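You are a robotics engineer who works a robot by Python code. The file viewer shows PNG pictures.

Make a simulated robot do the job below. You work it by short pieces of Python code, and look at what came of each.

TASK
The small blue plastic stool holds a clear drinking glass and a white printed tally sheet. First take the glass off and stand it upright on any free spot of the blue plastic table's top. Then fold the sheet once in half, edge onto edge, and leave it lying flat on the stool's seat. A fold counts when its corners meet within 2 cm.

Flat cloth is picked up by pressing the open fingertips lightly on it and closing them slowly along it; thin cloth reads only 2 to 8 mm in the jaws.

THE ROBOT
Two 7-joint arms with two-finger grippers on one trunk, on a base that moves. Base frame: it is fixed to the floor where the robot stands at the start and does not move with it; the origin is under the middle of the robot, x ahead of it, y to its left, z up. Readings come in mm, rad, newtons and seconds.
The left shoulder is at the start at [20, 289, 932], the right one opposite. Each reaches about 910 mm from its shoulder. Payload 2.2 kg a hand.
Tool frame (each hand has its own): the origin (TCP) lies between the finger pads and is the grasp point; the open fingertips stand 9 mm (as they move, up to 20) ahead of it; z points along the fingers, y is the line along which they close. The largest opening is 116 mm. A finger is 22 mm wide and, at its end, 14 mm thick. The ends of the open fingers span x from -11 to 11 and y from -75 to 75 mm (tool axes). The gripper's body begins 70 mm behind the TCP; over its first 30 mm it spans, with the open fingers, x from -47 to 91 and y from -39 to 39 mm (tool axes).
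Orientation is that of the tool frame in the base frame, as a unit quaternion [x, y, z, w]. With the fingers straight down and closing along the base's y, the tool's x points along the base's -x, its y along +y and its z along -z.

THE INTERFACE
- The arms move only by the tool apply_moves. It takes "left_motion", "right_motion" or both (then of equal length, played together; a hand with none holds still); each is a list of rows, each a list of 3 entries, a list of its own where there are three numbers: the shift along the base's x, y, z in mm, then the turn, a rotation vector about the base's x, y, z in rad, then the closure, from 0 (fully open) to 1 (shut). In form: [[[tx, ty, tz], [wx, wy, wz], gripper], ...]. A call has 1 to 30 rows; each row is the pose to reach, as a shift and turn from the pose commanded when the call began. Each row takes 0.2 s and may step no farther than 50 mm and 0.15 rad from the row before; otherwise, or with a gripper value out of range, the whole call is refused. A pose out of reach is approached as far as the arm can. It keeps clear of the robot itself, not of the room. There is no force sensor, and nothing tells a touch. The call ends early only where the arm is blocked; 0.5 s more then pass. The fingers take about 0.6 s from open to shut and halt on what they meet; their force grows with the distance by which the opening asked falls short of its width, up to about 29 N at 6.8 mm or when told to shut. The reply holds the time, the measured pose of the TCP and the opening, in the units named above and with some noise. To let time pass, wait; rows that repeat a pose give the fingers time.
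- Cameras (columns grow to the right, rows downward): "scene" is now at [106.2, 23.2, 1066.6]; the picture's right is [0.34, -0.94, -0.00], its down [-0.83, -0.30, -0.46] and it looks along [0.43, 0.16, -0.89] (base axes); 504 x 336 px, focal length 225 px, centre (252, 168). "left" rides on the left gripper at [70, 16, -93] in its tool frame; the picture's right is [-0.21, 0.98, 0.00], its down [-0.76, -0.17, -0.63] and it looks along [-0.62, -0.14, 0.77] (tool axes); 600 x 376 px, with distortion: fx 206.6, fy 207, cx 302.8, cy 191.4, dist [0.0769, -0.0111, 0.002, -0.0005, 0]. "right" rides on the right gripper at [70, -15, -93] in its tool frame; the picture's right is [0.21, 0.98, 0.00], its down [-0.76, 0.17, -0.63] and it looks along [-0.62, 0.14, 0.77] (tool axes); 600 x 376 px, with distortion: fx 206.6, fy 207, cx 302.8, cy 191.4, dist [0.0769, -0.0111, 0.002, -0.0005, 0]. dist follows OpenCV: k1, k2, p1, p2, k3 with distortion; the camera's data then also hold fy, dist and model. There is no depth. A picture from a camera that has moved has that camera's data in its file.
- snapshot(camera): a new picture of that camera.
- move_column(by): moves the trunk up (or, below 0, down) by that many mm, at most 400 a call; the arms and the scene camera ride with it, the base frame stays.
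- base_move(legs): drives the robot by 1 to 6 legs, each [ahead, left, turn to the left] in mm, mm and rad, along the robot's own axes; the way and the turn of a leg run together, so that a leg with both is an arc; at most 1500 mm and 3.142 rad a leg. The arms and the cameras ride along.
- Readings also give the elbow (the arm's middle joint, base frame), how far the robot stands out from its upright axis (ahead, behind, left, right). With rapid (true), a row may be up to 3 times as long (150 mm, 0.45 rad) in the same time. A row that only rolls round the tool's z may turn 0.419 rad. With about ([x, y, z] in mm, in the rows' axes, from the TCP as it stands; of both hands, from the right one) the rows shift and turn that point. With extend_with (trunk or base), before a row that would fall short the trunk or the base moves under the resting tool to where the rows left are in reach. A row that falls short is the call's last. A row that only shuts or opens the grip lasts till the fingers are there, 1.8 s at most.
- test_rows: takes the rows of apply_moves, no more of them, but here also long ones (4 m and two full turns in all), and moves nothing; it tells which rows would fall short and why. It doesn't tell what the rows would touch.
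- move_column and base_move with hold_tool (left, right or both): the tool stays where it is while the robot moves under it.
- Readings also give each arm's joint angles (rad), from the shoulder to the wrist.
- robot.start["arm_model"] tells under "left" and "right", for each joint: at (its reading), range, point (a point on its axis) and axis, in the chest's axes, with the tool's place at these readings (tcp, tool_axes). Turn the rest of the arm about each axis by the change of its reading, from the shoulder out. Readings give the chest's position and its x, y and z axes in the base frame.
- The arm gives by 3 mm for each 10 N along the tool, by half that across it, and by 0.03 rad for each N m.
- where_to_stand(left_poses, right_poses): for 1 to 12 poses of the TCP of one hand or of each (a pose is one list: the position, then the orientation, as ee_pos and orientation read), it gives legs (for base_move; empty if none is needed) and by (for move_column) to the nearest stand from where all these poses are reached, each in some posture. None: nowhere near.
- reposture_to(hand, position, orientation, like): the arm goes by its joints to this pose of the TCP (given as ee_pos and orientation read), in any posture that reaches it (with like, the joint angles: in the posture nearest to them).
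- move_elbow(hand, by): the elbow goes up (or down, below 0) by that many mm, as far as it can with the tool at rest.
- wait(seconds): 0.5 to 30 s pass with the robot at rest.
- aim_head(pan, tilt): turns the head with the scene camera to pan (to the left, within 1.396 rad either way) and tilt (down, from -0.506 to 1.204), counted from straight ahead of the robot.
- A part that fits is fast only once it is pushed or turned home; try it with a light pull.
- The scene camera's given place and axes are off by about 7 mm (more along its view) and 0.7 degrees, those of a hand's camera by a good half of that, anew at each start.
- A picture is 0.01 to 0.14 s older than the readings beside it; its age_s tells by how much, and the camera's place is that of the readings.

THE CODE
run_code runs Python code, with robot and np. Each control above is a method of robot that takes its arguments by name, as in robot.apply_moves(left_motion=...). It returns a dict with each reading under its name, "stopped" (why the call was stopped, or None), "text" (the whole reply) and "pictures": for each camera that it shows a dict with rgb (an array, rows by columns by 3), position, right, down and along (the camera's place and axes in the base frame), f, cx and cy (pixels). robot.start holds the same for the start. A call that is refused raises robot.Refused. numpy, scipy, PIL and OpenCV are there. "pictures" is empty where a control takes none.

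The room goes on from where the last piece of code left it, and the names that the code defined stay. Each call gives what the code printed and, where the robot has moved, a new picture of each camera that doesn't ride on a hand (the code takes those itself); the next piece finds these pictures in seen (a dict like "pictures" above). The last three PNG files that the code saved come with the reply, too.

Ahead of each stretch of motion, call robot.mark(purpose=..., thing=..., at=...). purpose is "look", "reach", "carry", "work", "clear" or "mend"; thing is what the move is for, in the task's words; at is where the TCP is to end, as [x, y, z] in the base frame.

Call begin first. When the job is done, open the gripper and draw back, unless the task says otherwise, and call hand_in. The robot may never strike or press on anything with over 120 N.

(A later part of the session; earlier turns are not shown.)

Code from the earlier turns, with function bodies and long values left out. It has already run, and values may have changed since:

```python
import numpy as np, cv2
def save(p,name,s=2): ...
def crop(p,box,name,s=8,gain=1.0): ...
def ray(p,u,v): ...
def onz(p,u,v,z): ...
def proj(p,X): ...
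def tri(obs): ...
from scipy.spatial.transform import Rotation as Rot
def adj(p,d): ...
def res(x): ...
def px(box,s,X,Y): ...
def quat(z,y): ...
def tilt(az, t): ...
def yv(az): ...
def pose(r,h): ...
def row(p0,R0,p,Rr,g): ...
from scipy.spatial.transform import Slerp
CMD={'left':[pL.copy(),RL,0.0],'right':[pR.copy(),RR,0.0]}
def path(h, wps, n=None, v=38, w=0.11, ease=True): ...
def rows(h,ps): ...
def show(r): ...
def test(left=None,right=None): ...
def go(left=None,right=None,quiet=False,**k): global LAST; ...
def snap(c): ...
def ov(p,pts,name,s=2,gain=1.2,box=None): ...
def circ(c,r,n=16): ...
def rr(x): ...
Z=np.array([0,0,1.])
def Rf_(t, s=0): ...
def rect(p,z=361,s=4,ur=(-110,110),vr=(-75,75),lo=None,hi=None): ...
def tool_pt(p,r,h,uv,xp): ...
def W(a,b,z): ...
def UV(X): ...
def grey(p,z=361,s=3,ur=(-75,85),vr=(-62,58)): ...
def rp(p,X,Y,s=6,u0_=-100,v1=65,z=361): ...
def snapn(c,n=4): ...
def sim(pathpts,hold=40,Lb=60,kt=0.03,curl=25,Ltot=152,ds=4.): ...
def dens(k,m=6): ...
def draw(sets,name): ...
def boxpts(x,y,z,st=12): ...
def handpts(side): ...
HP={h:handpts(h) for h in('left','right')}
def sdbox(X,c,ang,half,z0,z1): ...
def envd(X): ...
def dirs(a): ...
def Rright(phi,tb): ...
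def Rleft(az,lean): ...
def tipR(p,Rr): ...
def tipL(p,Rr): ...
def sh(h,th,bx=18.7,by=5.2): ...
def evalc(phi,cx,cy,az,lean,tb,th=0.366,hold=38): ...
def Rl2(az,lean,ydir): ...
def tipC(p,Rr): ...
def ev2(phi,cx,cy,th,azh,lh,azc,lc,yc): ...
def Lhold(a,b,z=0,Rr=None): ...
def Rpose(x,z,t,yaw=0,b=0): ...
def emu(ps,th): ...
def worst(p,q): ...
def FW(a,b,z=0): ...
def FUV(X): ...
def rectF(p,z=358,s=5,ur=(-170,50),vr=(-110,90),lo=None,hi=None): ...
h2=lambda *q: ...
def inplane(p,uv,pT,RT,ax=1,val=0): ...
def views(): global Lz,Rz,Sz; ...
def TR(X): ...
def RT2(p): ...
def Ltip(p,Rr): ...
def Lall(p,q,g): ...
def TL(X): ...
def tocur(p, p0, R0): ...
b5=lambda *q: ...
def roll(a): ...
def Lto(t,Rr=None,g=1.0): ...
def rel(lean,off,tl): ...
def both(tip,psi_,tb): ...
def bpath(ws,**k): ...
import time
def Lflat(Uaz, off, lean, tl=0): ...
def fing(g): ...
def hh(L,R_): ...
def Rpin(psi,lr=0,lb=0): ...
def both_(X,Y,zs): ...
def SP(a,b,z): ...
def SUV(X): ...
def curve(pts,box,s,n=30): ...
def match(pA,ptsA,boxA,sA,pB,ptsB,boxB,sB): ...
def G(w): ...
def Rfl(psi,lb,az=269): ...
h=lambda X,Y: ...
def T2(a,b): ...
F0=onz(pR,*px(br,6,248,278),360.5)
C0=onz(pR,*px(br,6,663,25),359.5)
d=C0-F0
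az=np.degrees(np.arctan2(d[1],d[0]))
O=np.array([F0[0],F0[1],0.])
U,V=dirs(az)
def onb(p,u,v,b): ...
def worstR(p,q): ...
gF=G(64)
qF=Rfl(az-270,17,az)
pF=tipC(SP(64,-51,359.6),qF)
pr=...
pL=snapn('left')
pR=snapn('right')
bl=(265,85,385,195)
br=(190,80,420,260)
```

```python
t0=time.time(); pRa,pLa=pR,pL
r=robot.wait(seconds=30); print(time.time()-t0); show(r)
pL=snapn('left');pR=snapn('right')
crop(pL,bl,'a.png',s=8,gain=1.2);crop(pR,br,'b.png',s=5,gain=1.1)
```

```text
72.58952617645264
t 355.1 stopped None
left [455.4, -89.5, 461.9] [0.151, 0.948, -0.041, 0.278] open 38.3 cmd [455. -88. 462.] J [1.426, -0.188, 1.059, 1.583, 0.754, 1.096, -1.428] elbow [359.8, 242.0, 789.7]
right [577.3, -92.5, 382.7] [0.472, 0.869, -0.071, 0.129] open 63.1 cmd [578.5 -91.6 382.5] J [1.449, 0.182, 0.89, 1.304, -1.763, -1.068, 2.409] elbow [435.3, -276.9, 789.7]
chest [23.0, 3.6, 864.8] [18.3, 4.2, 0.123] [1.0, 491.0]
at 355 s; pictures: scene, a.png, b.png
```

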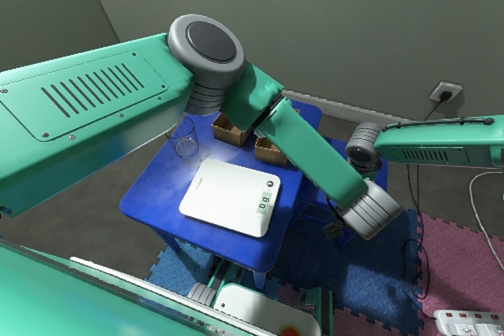

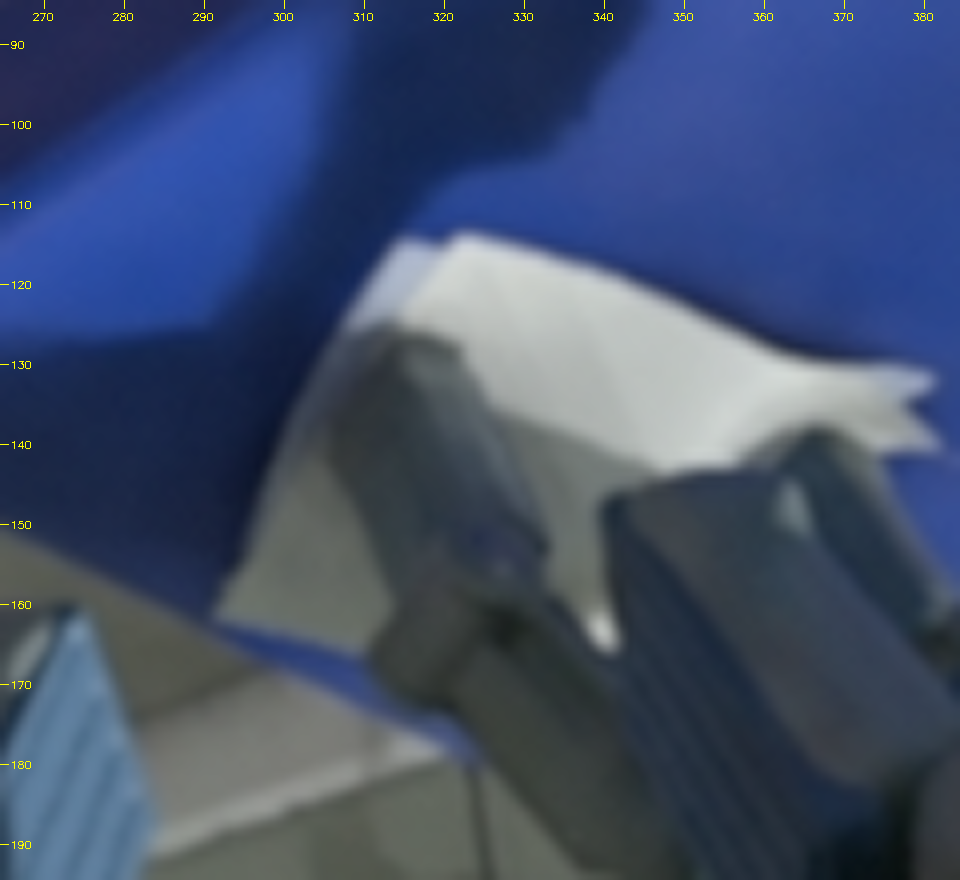

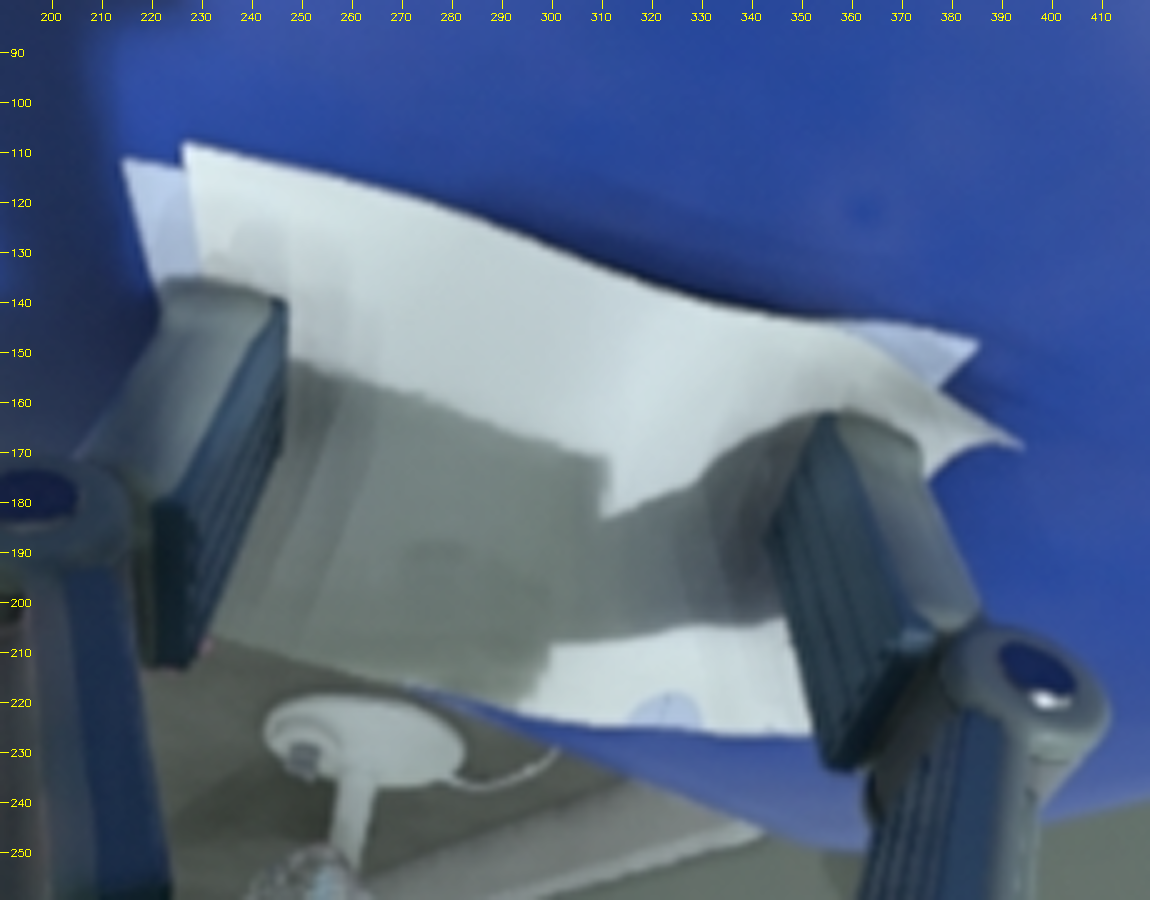

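```python
pH=tipC(SP(62,-51,420),qF)
robot.mark(purpose='clear',thing='tally sheet',at=pH.round().tolist())
pr=path('right',[(pF+Z*15,qF,gF),(pH,qF,gF)],v=11)
r=go(right=pr)
time.sleep(2)
pL=snapn('left');pR=snapn('right');sc=snapn('scene')
bl=(265,85,395,195);br=(220,90,390,250)
crop(pL,bl,'a.png',s=8,gain=1.2);crop(pR,br,'b.png',s=6,gain=1.1)
```

```text
t 357.0 stopped None
left [455.5, -89.5, 461.8] [0.151, 0.948, -0.041, 0.278] open 38.3 cmd [455. -88. 462.] J [1.419, -0.19, 1.056, 1.578, 0.747, 1.093, -1.426] elbow [355.8, 238.8, 789.0]
right [580.0, -93.6, 443.9] [0.47, 0.87, -0.071, 0.129] open 63.1 cmd [579.6 -93.3 442.9] J [1.56, 0.229, 0.918, 1.426, -1.719, -1.133, 2.414] elbow [439.6, -292.4, 831.9]
chest [23.5, 3.4, 867.6] [18.3, 4.2, 0.123] [1.0, 491.0]
at 357 s; pictures: scene, a.png, b.png
```

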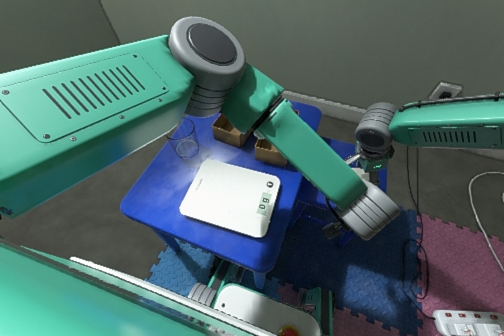

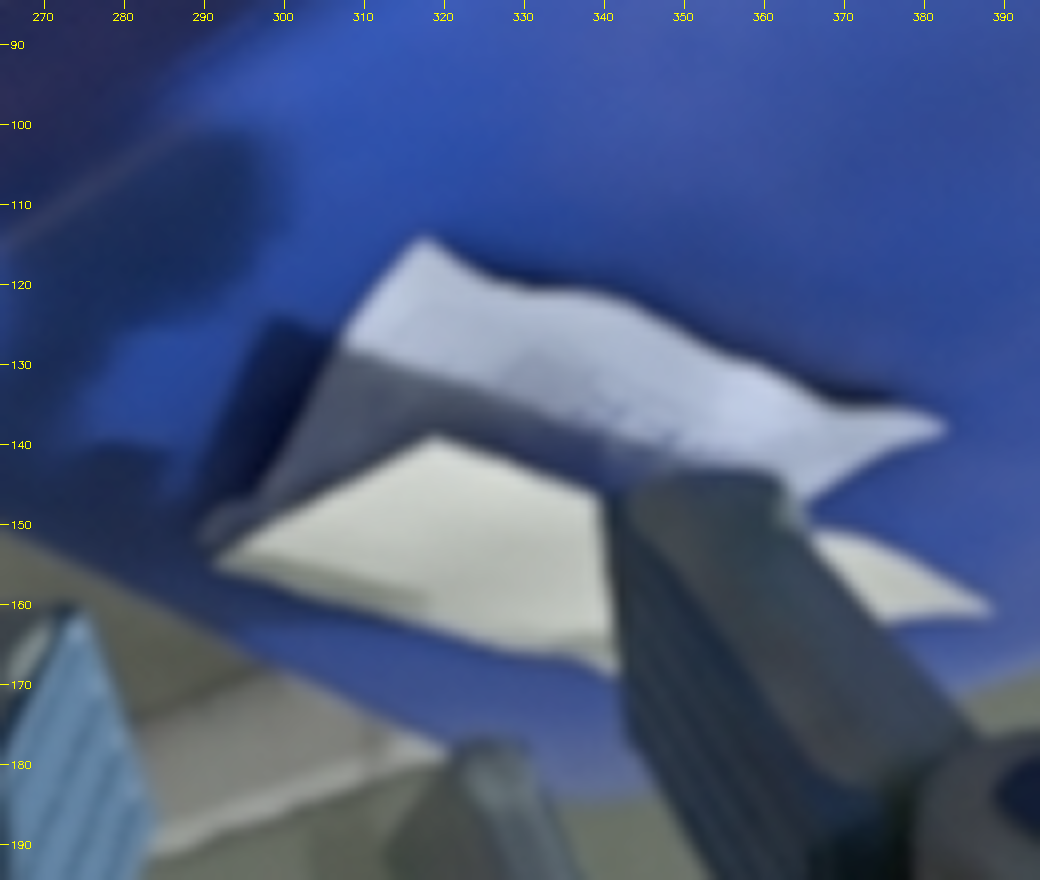

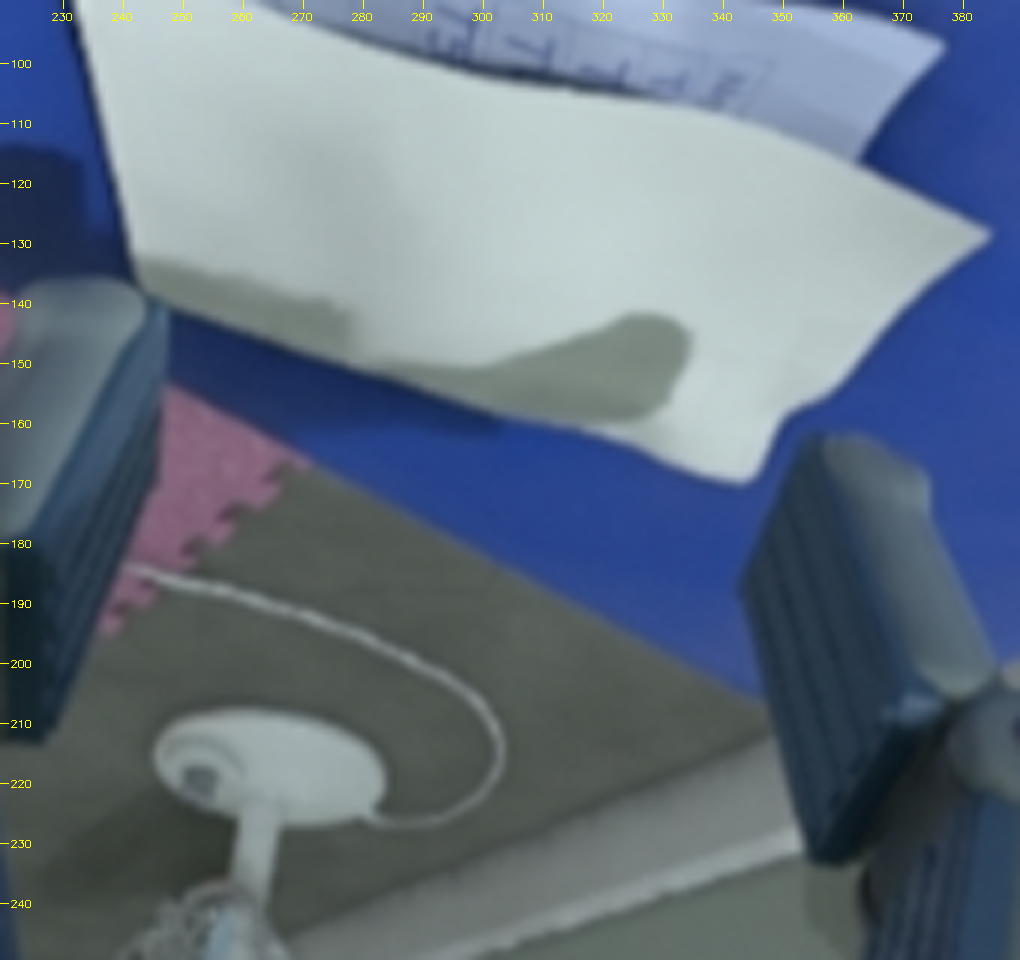

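```python
br=(215,45,395,185)
crop(pR,br,'b.png',s=6,gain=1.1)
b1=(220,90,390,250)
def T3(a,b,bx=None): X,e=tri([(pR,*px(bx or br,6,*a)),(pL,*px(bl,8,*b))]); return SUV(X),e
print('top far',T3((993,235),(995,612),b1),'bottom far',T3((946,46),(948,428),b1),'fold far',T3((750,483),(618,678),b1))
for z in(360,375,385,395):
    print([(SUV(onz(pL,*px(bl,8,*a),z)).tolist(),((proj(pR,onz(pL,*px(bl,8,*a),z))-br[:2]+.5)*6).round().tolist()) for a in((425,237),(435,437))])
```

```text
top far (array([ 81.9, -95.2, 407.3]), [2.4, 2.4]) bottom far (array([ 83.2, -93.8, 377.3]), [2.6, 2.6]) fold far (array([   2.2, -100.1,  377. ]), [1.5, 1.5])
[([78.2, -8.5, 360.0], [245.0, 65.0]), ([38.6, -35.7, 360.0], [436.0, 427.0])]
[([93.2, 3.6, 375.0], [84.0, -74.0]), ([57.6, -20.8, 375.0], [325.0, 342.0])]
[([103.2, 11.7, 385.0], [-65.0, -204.0]), ([70.3, -10.9, 385.0], [225.0, 267.0])]
[([113.1, 19.8, 395.0], [-271.0, -383.0]), ([83.0, -1.0, 395.0], [93.0, 167.0])]
at 357 s; pictures: b.png
```

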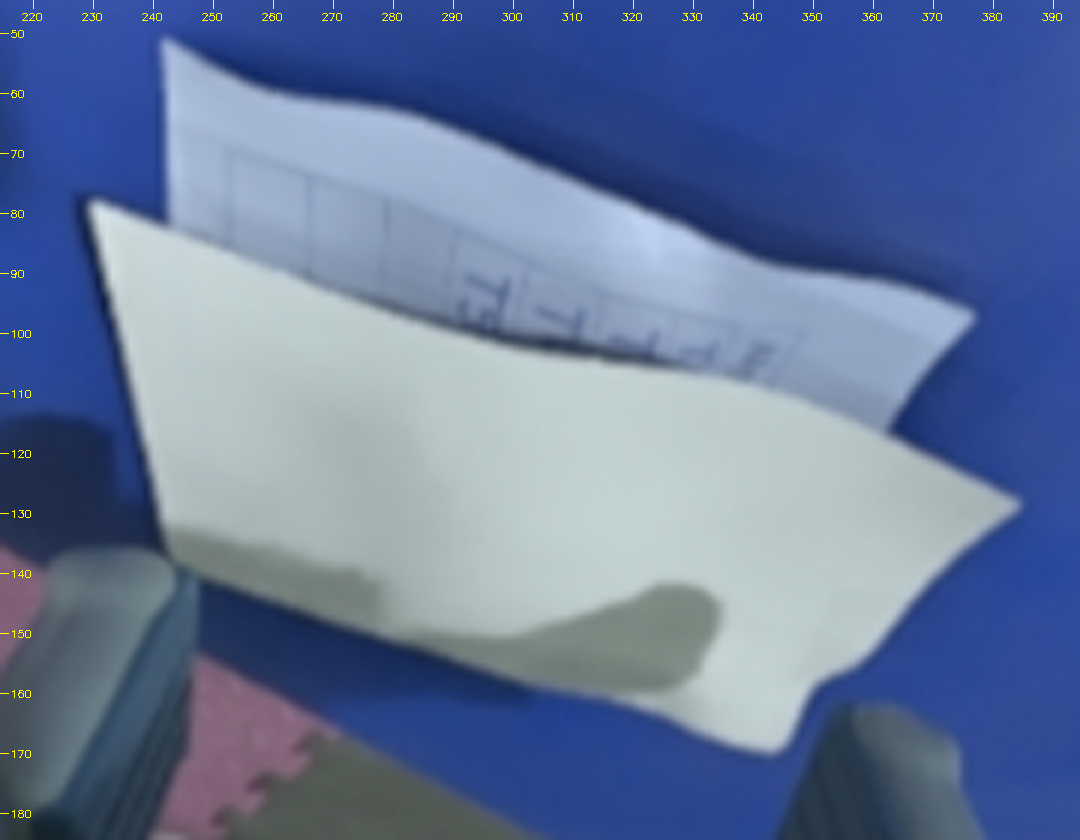

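```python
print(pR['position'],pL['position'])
bn=onz(pR,*px(br,6,161,37),359.5); print('bottom near',SUV(bn),T3((161,37),(425,237)))
print('top near',T3((88,199),(435,437)),'fold near',T3((167,553),(213,566)),SUV(onz(pR,*px(br,6,167,553),360.5)))
for z in(360,365,370,375,380): 
    X=onz(pR,*px(br,6,977,316),z); print('bf',SUV(X),np.linalg.norm(X-bn).round(1),((proj(pL,X)-bl[:2]+.5)*8).round())
for z in(380,385,390,395,400,405): 
    X=onz(pR,*px(br,6,1023,505),z); print('tf',SUV(X),((proj(pL,X)-bl[:2]+.5)*8).round())
print(((proj(pL,bn)-bl[:2]+.5)*8).round())
for o in match(pR,[(167,553),(300,603),(450,655),(600,700),(700,738),(778,753)],br,6,pL,[(213,566),(300,598),(400,622),(500,652),(570,657),(618,678)],bl,8): print('fold',o)
for o in match(pR,[(88,199),(250,258),(400,310),(520,345)],br,6,pL,[(435,437),(520,468),(600,495)],bl,8): print('top front',o)
```

```text
[515.5 -23.  513.1] [355.6 -41.6 505.4]
bottom near [ 78.5   0.8 359.5] (array([ 84.1,  -2.1, 367.9]), [1.6, 1.6])
top near (array([ 81.4,  -0.9, 395.2]), [1.3, 1.3]) fold near (array([ 22.4,  -1.7, 379.5]), [0.4, 0.4]) [  4.5   2.9 360.5]
bf [  71.5 -100.5  360. ] 101.5 [878. 394.]
bf [ 74.1 -98.3 365. ] 99.4 [888. 409.]
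bf [ 76.8 -96.2 370. ] 97.6 [899. 425.]
bf [ 79.4 -94.1 375. ] 96.1 [910. 441.]
bf [ 82. -92. 380.] 95.0 [921. 458.]
tf [  60.6 -110.   380. ] [895. 545.]
tf [  64.  -107.2  385. ] [907. 559.]
tf [  67.5 -104.4  390. ] [918. 574.]
tf [  70.9 -101.6  395. ] [930. 589.]
tf [ 74.3 -98.8 400. ] [943. 606.]
tf [ 77.7 -96.  405. ] [957. 623.]
[366. 216.]
fold ((167, 553), [26.3, -2.9, 383.1], 0.0)
fold ((300, 603), [23.7, -21.2, 384.6], 0.0)
fold ((450, 655), [18.3, -43.3, 383.4], 0.0)
fold ((600, 700), [15.0, -66.9, 383.3], 0.0)
fold ((700, 738), [1.9, -87.3, 375.1], 0.1)
fold ((778, 753), [1.9, -99.9, 376.8], 1.4)
top front ((88, 199), [81.4, -0.9, 395.2], 1.3)
top front ((250, 258), [75.0, -14.3, 389.9], 0.0)
top front ((400, 310), [74.7, -30.0, 391.8], 0.0)
top front ((520, 345), [67.8, -42.5, 385.1], 1.9)
at 357 s; pictures: none, as the robot has not moved
```

```python
fp=[onz(pR,*px(br,6,*a),z) for a,z in[((167,553),360.5),((300,603),362),((450,655),363),((600,700),364),((778,753),367)]]
O=np.array([fp[0][0],fp[0][1],0.]); U,V=dirs(119); print(O,[SUV(x).tolist() for x in fp],SUV(bn))
print('top edge',[[SUV(onz(pR,*px(br,6,*a),z)).tolist() for z in(380,388,396)] for a in[(88,199),(300,275),(520,345),(780,400),(1023,505)]])
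for azs,lean in((299,36),(290,40),(283,42),(276,45)):
    qS=Rfl(azs,lean,azs); pS=tipC(SP(-7,-48,359.2),qS)
    pr=path('right',[(pS+Z*45,qS,1.0),(pS,qS,1.0)],v=20,w=0.12)
    print('stop',azs,lean,len(pr),np.linalg.norm(pS-qS.apply([0,0,208])-[72,-279,857]).round(),test(right=pr)[:150])
for azl,lean in((119,36),(119,42),(128,42)):
    qU=Rfl(29,lean,azl); pU=tipC(SP(84,-50,363),qU)
    pl=path('left',[(pU+Z*50,qU,G(46)),(pU,qU,G(46)),(pU-U*22,qU,G(46))],v=20,w=0.14)
    print('push',azl,lean,len(pl),worst(pU,qU),test(left=pl[:30])[:150],hh(pl[-1],(pS,qS,1.0)))
```

```text
[ 563.47384287 -167.39017231    0.        ] [[0.0, 0.0, 360.5], [-1.9, -21.7, 362.0], [-4.0, -47.7, 363.0], [-4.7, -75.0, 364.0], [-3.8, -108.1, 367.0]] [ 73.9   3.  359.5]
top edge [[[66.0, 6.0, 380.0], [71.0, 4.0, 388.0], [76.0, 1.9, 396.0]], [[65.2, -16.5, 380.0], [70.3, -17.2, 388.0], [75.3, -17.9, 396.0]], [[65.1, -42.0, 380.0], [70.2, -41.2, 388.0], [75.3, -40.4, 396.0]], [[68.0, -73.4, 380.0], [72.9, -70.7, 388.0], [77.8, -68.0, 396.0]], [[63.8, -108.7, 380.0], [68.9, -103.8, 388.0], [74.1, -99.0, 396.0]]]
stop 299 36 20 672.0 every row is in reach
stop 290 40 19 664.0 every row is in reach
stop 283 42 19 654.0 every row is in reach
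stop 276 45 18 644.0 every row is in reach
push 119 36 26 (22, array([ -52.,  -20., -125.]), array([526.,  44., 456.])) left hand would fall short: row 9, 10, 11, 12, 13, 14, 15, 16, 17, 18, 19, 20, 21, 22, 23, 24, 25, 26 (row 9: the arm would meet the other arm; short  (np.float64(35.7), array([11., 23., 20.]), array([11., 13., 20.]))
push 119 42 27 (12, array([ -45.,  -29., -223.]), array([501., 110., 521.])) left hand would fall short: row 10, 11, 12, 13, 14, 15, 16, 17, 18, 19, 20, 21, 22, 23, 24, 25, 26, 27 (row 10: the arm would meet the other arm; shor (np.float64(37.0), array([11., 23., 20.]), array([11., 13., 20.]))
push 128 42 26 (16, array([ -52.,  -20., -125.]), array([516.,  49., 446.])) left hand would fall short: row 10, 11, 12, 13, 14, 15, 16, 17, 18, 19, 20, 21, 22, 23, 24, 25, 26 (row 10: the arm would meet the other arm; short by (np.float64(33.5), array([11., 23., 20.]), array([11., 13., 20.]))
at 357 s; pictures: scene
```

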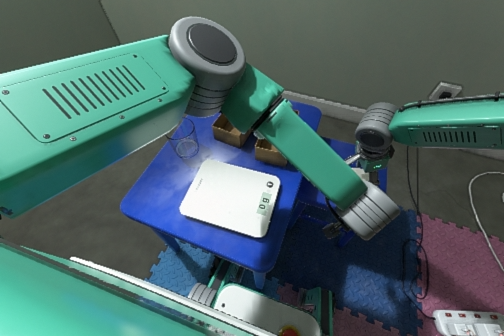

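```python
def zt(w): return 20.9+np.sqrt(75**2-(w/2-17)**2)-75
def straddle(a,b,w,lean,dz=0.5,uaz=119):
    q=Rfl(uaz+180,lean,uaz+180); P=SP(a,b,359.4+7*np.sin(np.radians(lean))+dz)
    return (P-q.apply([0,-w/2,zt(w)]),q,G(w))
S0=straddle(-7,-20,87,13)
print(S0[0],S0[1].apply([0,1,0]),SUV(S0[0]+S0[1].apply([0,43.5,zt(87)])))
robot.mark(purpose='reach',thing='tally sheet',at=S0[0].round().tolist())
pr=path('right',[(S0[0]+Z*52,S0[1],S0[2]),(S0[0]+Z*30,S0[1],S0[2]),S0],v=11,w=0.1)
d=[hh(CMD['left'],b)[0] for b in pr]; t=test(right=pr); print(len(pr),d,t,[round(Lall(*b)[-32:,2].min()) for b in pr])
```

```text
[ 565.56293177 -129.90568166  386.91066405] [-0.47238398  0.85220326  0.22495105] [ 77.8 -20.  381. ]
25 [np.float64(25.1), np.float64(15.8), np.float64(11.2), np.float64(8.6), np.float64(10.2), np.float64(12.1), np.float64(14.9), np.float64(18.9), np.float64(19.4), np.float64(20.2), np.float64(22.3), np.float64(28.2), np.float64(37.5), np.float64(42.6), np.float64(49.8), np.float64(55.5), np.float64(51.6), np.float64(48.3), np.float64(46.0), np.float64(44.2), np.float64(41.9), np.float64(42.1), np.float64(44.3), np.float64(47.4), np.float64(49.3)] every row is in reach [422, 423, 423, 423, 423, 422, 422, 421, 421, 420, 419, 418, 417, 416, 415, 413, 412, 410, 408, 399, 387, 378, 368, 360, 357]
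at 357 s; pictures: scene
```

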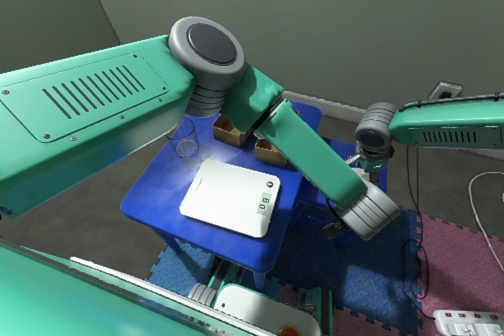

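```python
q0=CMD['right'][1]; sl=Slerp([0,1],Rot.concatenate([q0,S0[1]]))
pr=path('right',[(np.array([592,-108,446.]),sl(0.25),G(70)),(S0[0]+Z*52,S0[1],S0[2]),(S0[0]+Z*30,S0[1],S0[2]),S0],v=12,w=0.11)
d=[hh(CMD['left'],b)[0] for b in pr]; t=test(right=pr); print(len(pr),min(d),t)
if min(d)>14 and t.startswith('every'):
    r=go(right=pr)
    time.sleep(0.5)
    pL=snapn('left');pR=snapn('right')
    bl=(265,85,395,195);br=(190,70,420,270)
    crop(pL,bl,'a.png',s=8,gain=1.2);crop(pR,br,'b.png',s=5,gain=1.1)
```

```text
23 21.4 every row is in reach
t 361.9 stopped None
left [455.5, -89.4, 462.0] [0.151, 0.948, -0.041, 0.278] open 38.3 cmd [455. -88. 462.] J [1.421, -0.188, 1.056, 1.58, 0.747, 1.093, -1.426] elbow [360.3, 238.6, 783.9]
right [565.6, -131.0, 386.9] [-0.25, 0.962, 0.11, -0.028] open 87.2 cmd [ 565.6 -129.9  386.9] J [1.374, 0.496, 1.072, 1.33, -1.36, -0.859, 0.353] elbow [416.8, -385.7, 777.8]
chest [23.3, 3.0, 866.6] [18.3, 4.2, 0.123] [1.0, 491.0]
at 362 s; pictures: scene, a.png, b.png
```

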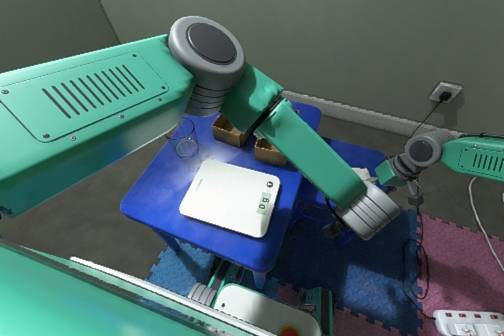

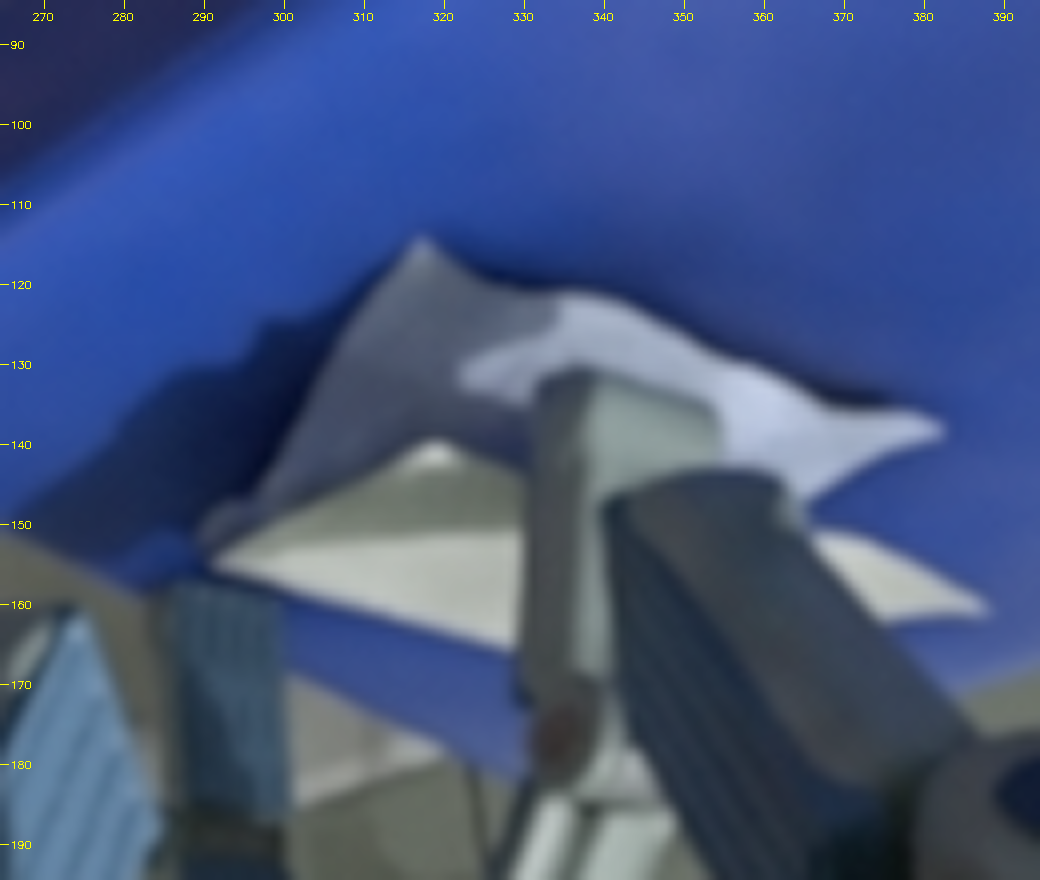

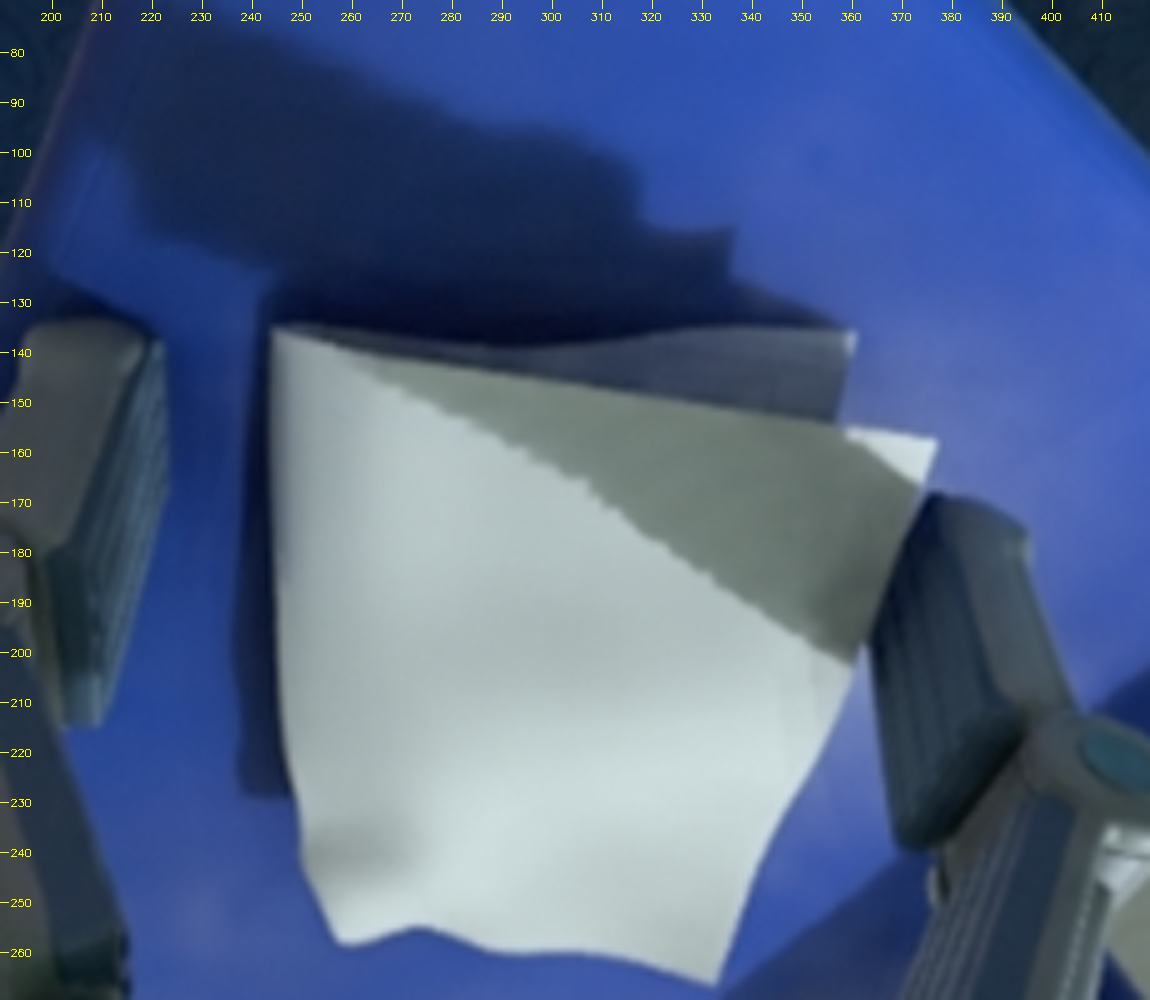

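```python
print('fold near',SUV(onz(pR,*px(br,5,271,327),361)),'bottom near',SUV(onz(pR,*px(br,5,857,331),359.5)))
for z in(380,385,390,395): print(z,'top near',SUV(onz(pR,*px(br,5,938,439),z)),'edge',SUV(onz(pR,*px(br,5,885,575),z)),'top far',SUV(onz(pR,*px(br,5,718,987),z)))
pm,qm=pose(r,'right')
for s in(-1,1):
    P=pm+qm.apply([11,s*43.6,zt(87)]); print(SUV(P),((proj(pR,P)-br[:2]+.5)*5).round())
print('fold',[SUV(onz(pR,*px(br,5,*a),z)).tolist() for a,z in[((276,550),363),((285,760),364),((302,865),365),((342,943),368)]])
for X_,Y_ in[(400,341),(520,348),(650,334),(750,328)]: print('bottom edge',SUV(onb(pR,*px(br,5,X_,Y_),1)))
for X_,Y_ in[(400,356),(600,387),(780,414),(938,439)]: print('top edge',SUV(onb(pR,*px(br,5,X_,Y_),1)))
```

```text
fold near [ -1.7  -4.2 361. ] bottom near [ 72.4   2.8 359.5]
380 top near [ 75.3  -0.7 380. ] edge [ 77.9 -21.7 380. ] top far [  88.2 -126.2  380. ]
385 top near [ 71.    2.1 385. ] edge [ 73.5 -17.8 385. ] top far [  83.3 -116.8  385. ]
390 top near [ 66.8   4.8 390. ] edge [ 69.1 -13.9 390. ] top far [  78.3 -107.4  390. ]
395 top near [ 62.5   7.6 395. ] edge [ 64.7 -10.  395. ] top far [ 73.4 -98.  395. ]
[ -8.1  -8.6 361.4] [211. 359.]
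[ 76.9  -8.4 381.1] [925. 498.]
fold [[-0.1, -34.3, 363.0], [2.9, -74.3, 364.0], [7.0, -99.8, 365.0], [15.2, -119.5, 368.0]]
bottom edge [ 11.1   1.  371.6]
bottom edge [ 24.6   1.  370.2]
bottom edge [ 42.5   1.  362.9]
bottom edge [ 58.1   1.  357.9]
top edge [ 10.7   1.  375. ]
top edge [ 32.2   1.  377.6]
top edge [ 53.3   1.  380.2]
top edge [ 72.7   1.  383.1]
at 362 s; pictures: none, as the robot has not moved
```

```python
S1=straddle(-7,-20,87,10); S2=straddle(-6,-20,74,10); S3=straddle(-6,-20,73,3.5)
robot.mark(purpose='work',thing='tally sheet',at=S3[0].round().tolist())
pr=[straddle(-7,-20,87,11.5),S1,straddle(-7,-20,82,10),straddle(-6.5,-20,78,10),S2,S2,straddle(-6,-20,74,8),straddle(-6,-20,74,5.5),straddle(-6,-20,74,3.5),straddle(-6,-20,74,3.5)]
r=go(right=pr)
time.sleep(0.3)
pL=snapn('left');pR=snapn('right')
crop(pL,bl,'a.png',s=8,gain=1.2);crop(pR,br,'b.png',s=5,gain=1.1)
```

```text
t 363.9 stopped None
left [455.4, -89.4, 461.9] [0.151, 0.948, -0.041, 0.278] open 38.3 cmd [455. -88. 462.] J [1.422, -0.188, 1.058, 1.581, 0.75, 1.094, -1.426] elbow [360.0, 241.0, 788.3]
right [567.2, -131.6, 381.2] [-0.251, 0.968, 0.028, -0.007] open 74.6 cmd [ 566.5 -131.6  380.7] J [1.424, 0.429, 0.977, 1.368, -1.527, -0.869, 0.571] elbow [427.6, -365.1, 790.1]
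chest [24.8, 2.8, 865.9] [18.3, 4.2, 0.123] [1.0, 491.0]
at 364 s; pictures: scene, a.png, b.png
```

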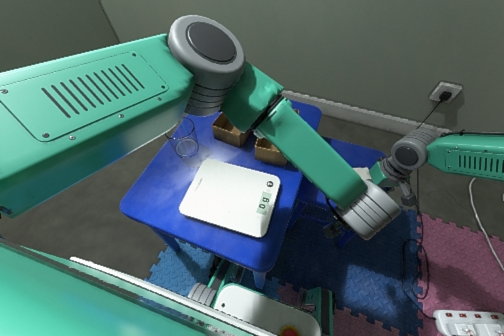

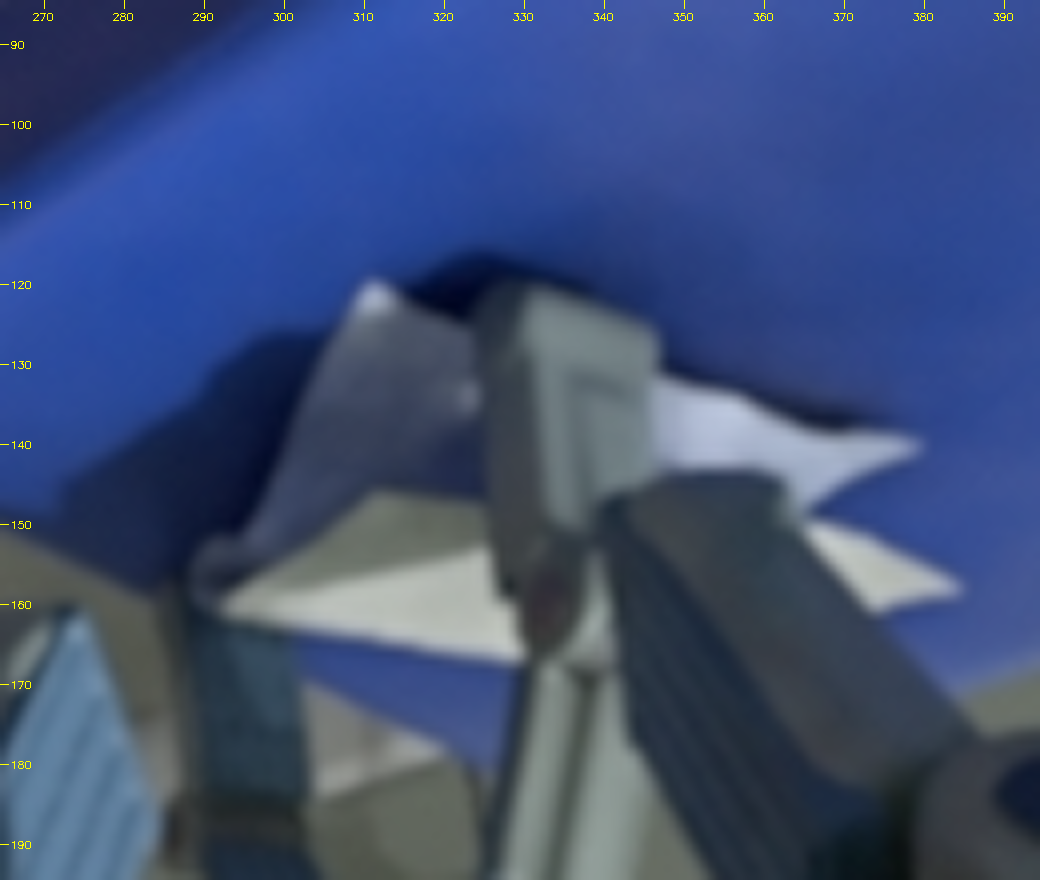

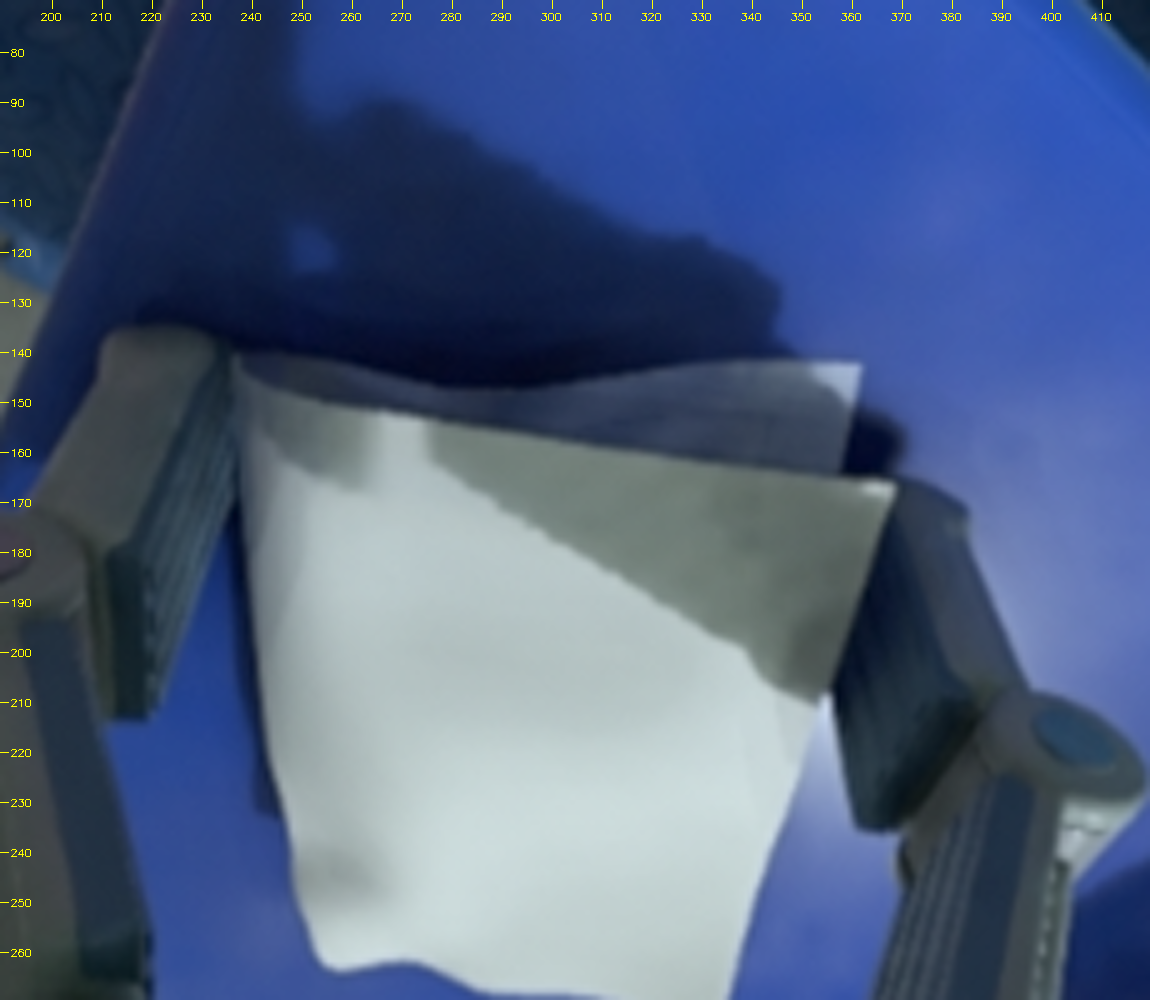

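```python
pr=[straddle(-6,-20,w,l) for w,l in((71,4.5),(68,5.5),(65,6),(62,6),(62,6),(62,6))]
r=go(right=pr)
time.sleep(0.3)
pL=snapn('left');pR=snapn('right')
br=(200,90,410,290)
crop(pL,bl,'a.png',s=8,gain=1.3);crop(pR,br,'b.png',s=5,gain=1.2)
```

```text
t 365.3 stopped None
left [455.4, -89.5, 461.9] [0.151, 0.948, -0.041, 0.278] open 38.3 cmd [455. -88. 462.] J [1.422, -0.188, 1.058, 1.583, 0.75, 1.094, -1.426] elbow [360.0, 241.0, 788.3]
right [570.0, -137.4, 382.7] [-0.25, 0.967, 0.048, -0.013] open 61.0 cmd [ 569.9 -137.8  383.3] J [1.415, 0.457, 1.002, 1.356, -1.478, -0.866, 0.499] elbow [422.5, -372.3, 786.1]
chest [24.9, 2.6, 865.9] [18.3, 4.2, 0.123] [1.0, 491.0]
at 365 s; pictures: scene, a.png, b.png
```

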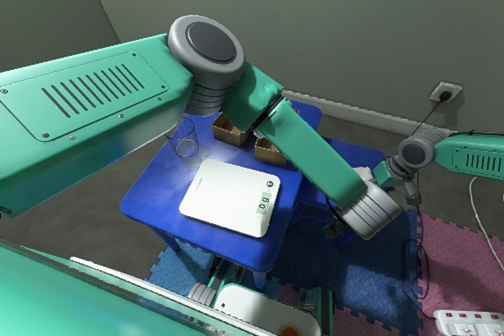

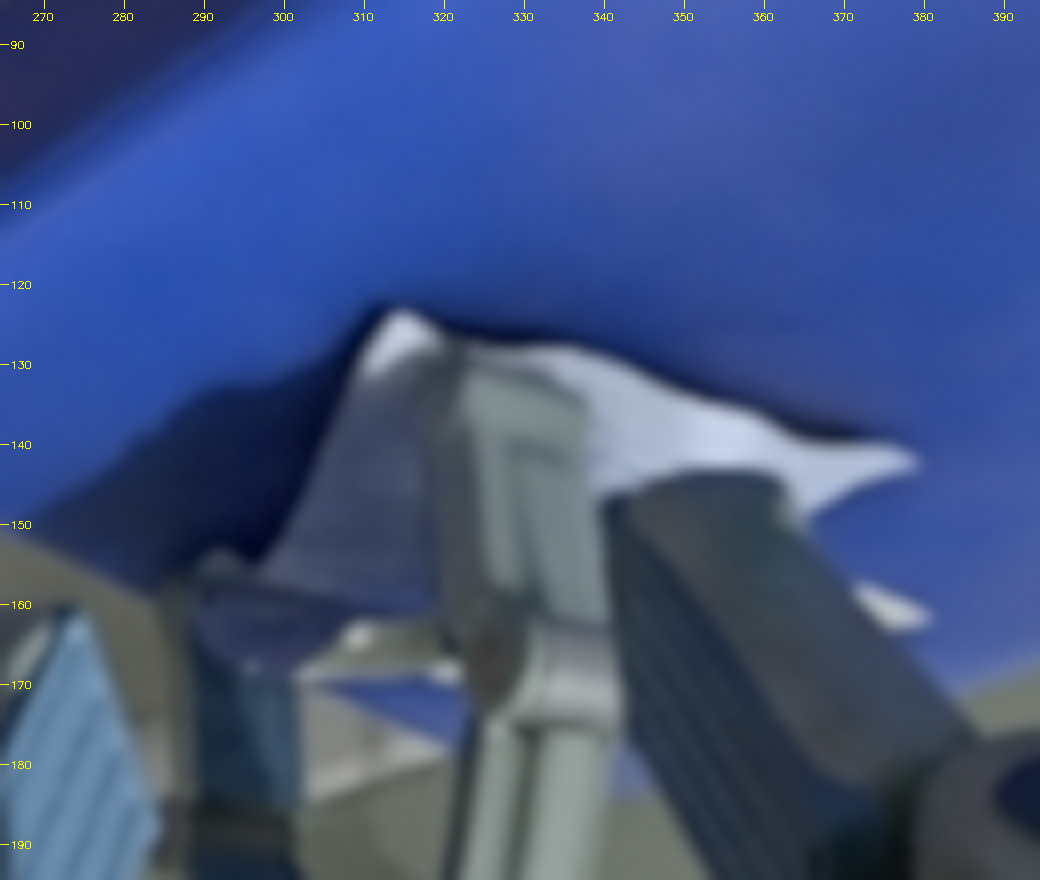

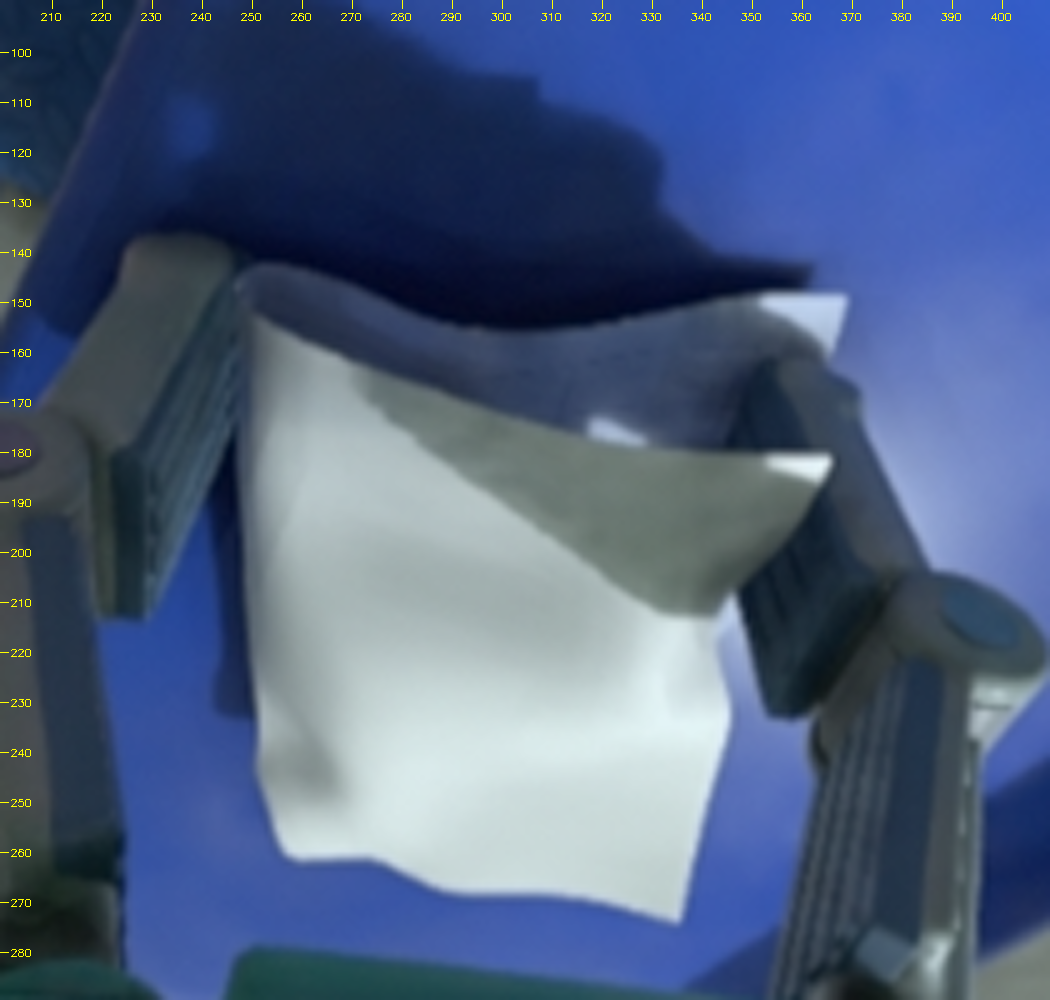

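```python
bn=onz(pR,*px(br,5,848,295),359.5); print('bottom near',SUV(bn),SUV(onz(pR,*px(br,5,262,263),361)))
for b in(-4,-8):
    print(b,'bottom',[SUV(onb(pR,*px(br,5,*a),b))[[0,2]].tolist() for a in[(236,290),(270,263),(350,285),(440,322),(520,330),(620,317),(750,295),(848,295)]])
    print(b,'top',[SUV(onb(pR,*px(br,5,*a),b))[[0,2]].tolist() for a in[(255,315),(330,355),(420,392),(520,428),(620,448),(720,453),(832,457)]])
print(tri([(pR,*px(br,5,832,457)),(pL,*px(bl,8,357,632))]),tri([(pR,*px(br,5,848,295)),(pL,*px(bl,8,403,308))]))
print(SUV(pR['position']))
```

```text
bottom near [ 63.2  -1.3 359.5] [ -9.4  -8.2 361. ]
-4 bottom [[-11.0, 375.5], [-8.1, 368.6], [0.5, 370.8], [10.2, 376.0], [19.1, 375.2], [31.8, 368.9], [51.2, 358.1], [66.6, 353.7]]
-4 top [[-8.7, 379.9], [-1.1, 385.4], [7.6, 389.9], [17.1, 393.9], [27.0, 395.2], [37.6, 394.0], [50.4, 392.4]]
-8 bottom [[-11.5, 368.4], [-8.5, 361.0], [0.8, 363.4], [11.1, 368.9], [20.7, 368.1], [34.3, 361.3], [55.2, 349.7], [71.6, 345.0]]
-8 top [[-9.1, 373.1], [-1.0, 379.0], [8.4, 383.8], [18.6, 388.1], [29.2, 389.5], [40.6, 388.3], [54.3, 386.5]]
(array([ 543.2, -125.2,  402.1]), [4.6, 4.6]) (array([ 536.6, -108.9,  361.8]), [4.3, 4.3])
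[ -3.4  51.2 473.8]
at 365 s; pictures: none, as the robot has not moved
```

```python
Hh=straddle(-13,-24,66,0,dz=42)
robot.mark(purpose='clear',thing='tally sheet',at=Hh[0].round().tolist())
pr=[straddle(-7,-20,70,6,dz=1),straddle(-8,-20,79,6,dz=2),straddle(-9,-20,85,6,dz=4),straddle(-9,-20,85,6,dz=10),straddle(-9,-21,85,5,dz=22),straddle(-10,-22,84,3,dz=35),straddle(-12,-23,74,1,dz=42),Hh]
r=go(right=pr)
time.sleep(1.5)
pL=snapn('left');pR=snapn('right')
br=(220,80,400,250)
crop(pL,bl,'a.png',s=8,gain=1.3);crop(pR,br,'b.png',s=6,gain=1.2)
```

```text
t 367.2 stopped None
left [455.6, -89.5, 461.8] [0.151, 0.948, -0.041, 0.278] open 38.3 cmd [455. -88. 462.] J [1.424, -0.188, 1.059, 1.585, 0.752, 1.096, -1.426] elbow [360.0, 241.0, 788.3]
right [574.6, -139.2, 419.7] [-0.249, 0.969, -0.001, 0.002] open 66.5 cmd [ 574.8 -138.3  420.6] J [1.522, 0.445, 0.951, 1.452, -1.55, -0.929, 0.641] elbow [427.7, -367.6, 820.2]
chest [23.5, 2.3, 864.4] [18.3, 4.2, 0.123] [1.0, 491.0]
at 367 s; pictures: scene, a.png, b.png
```

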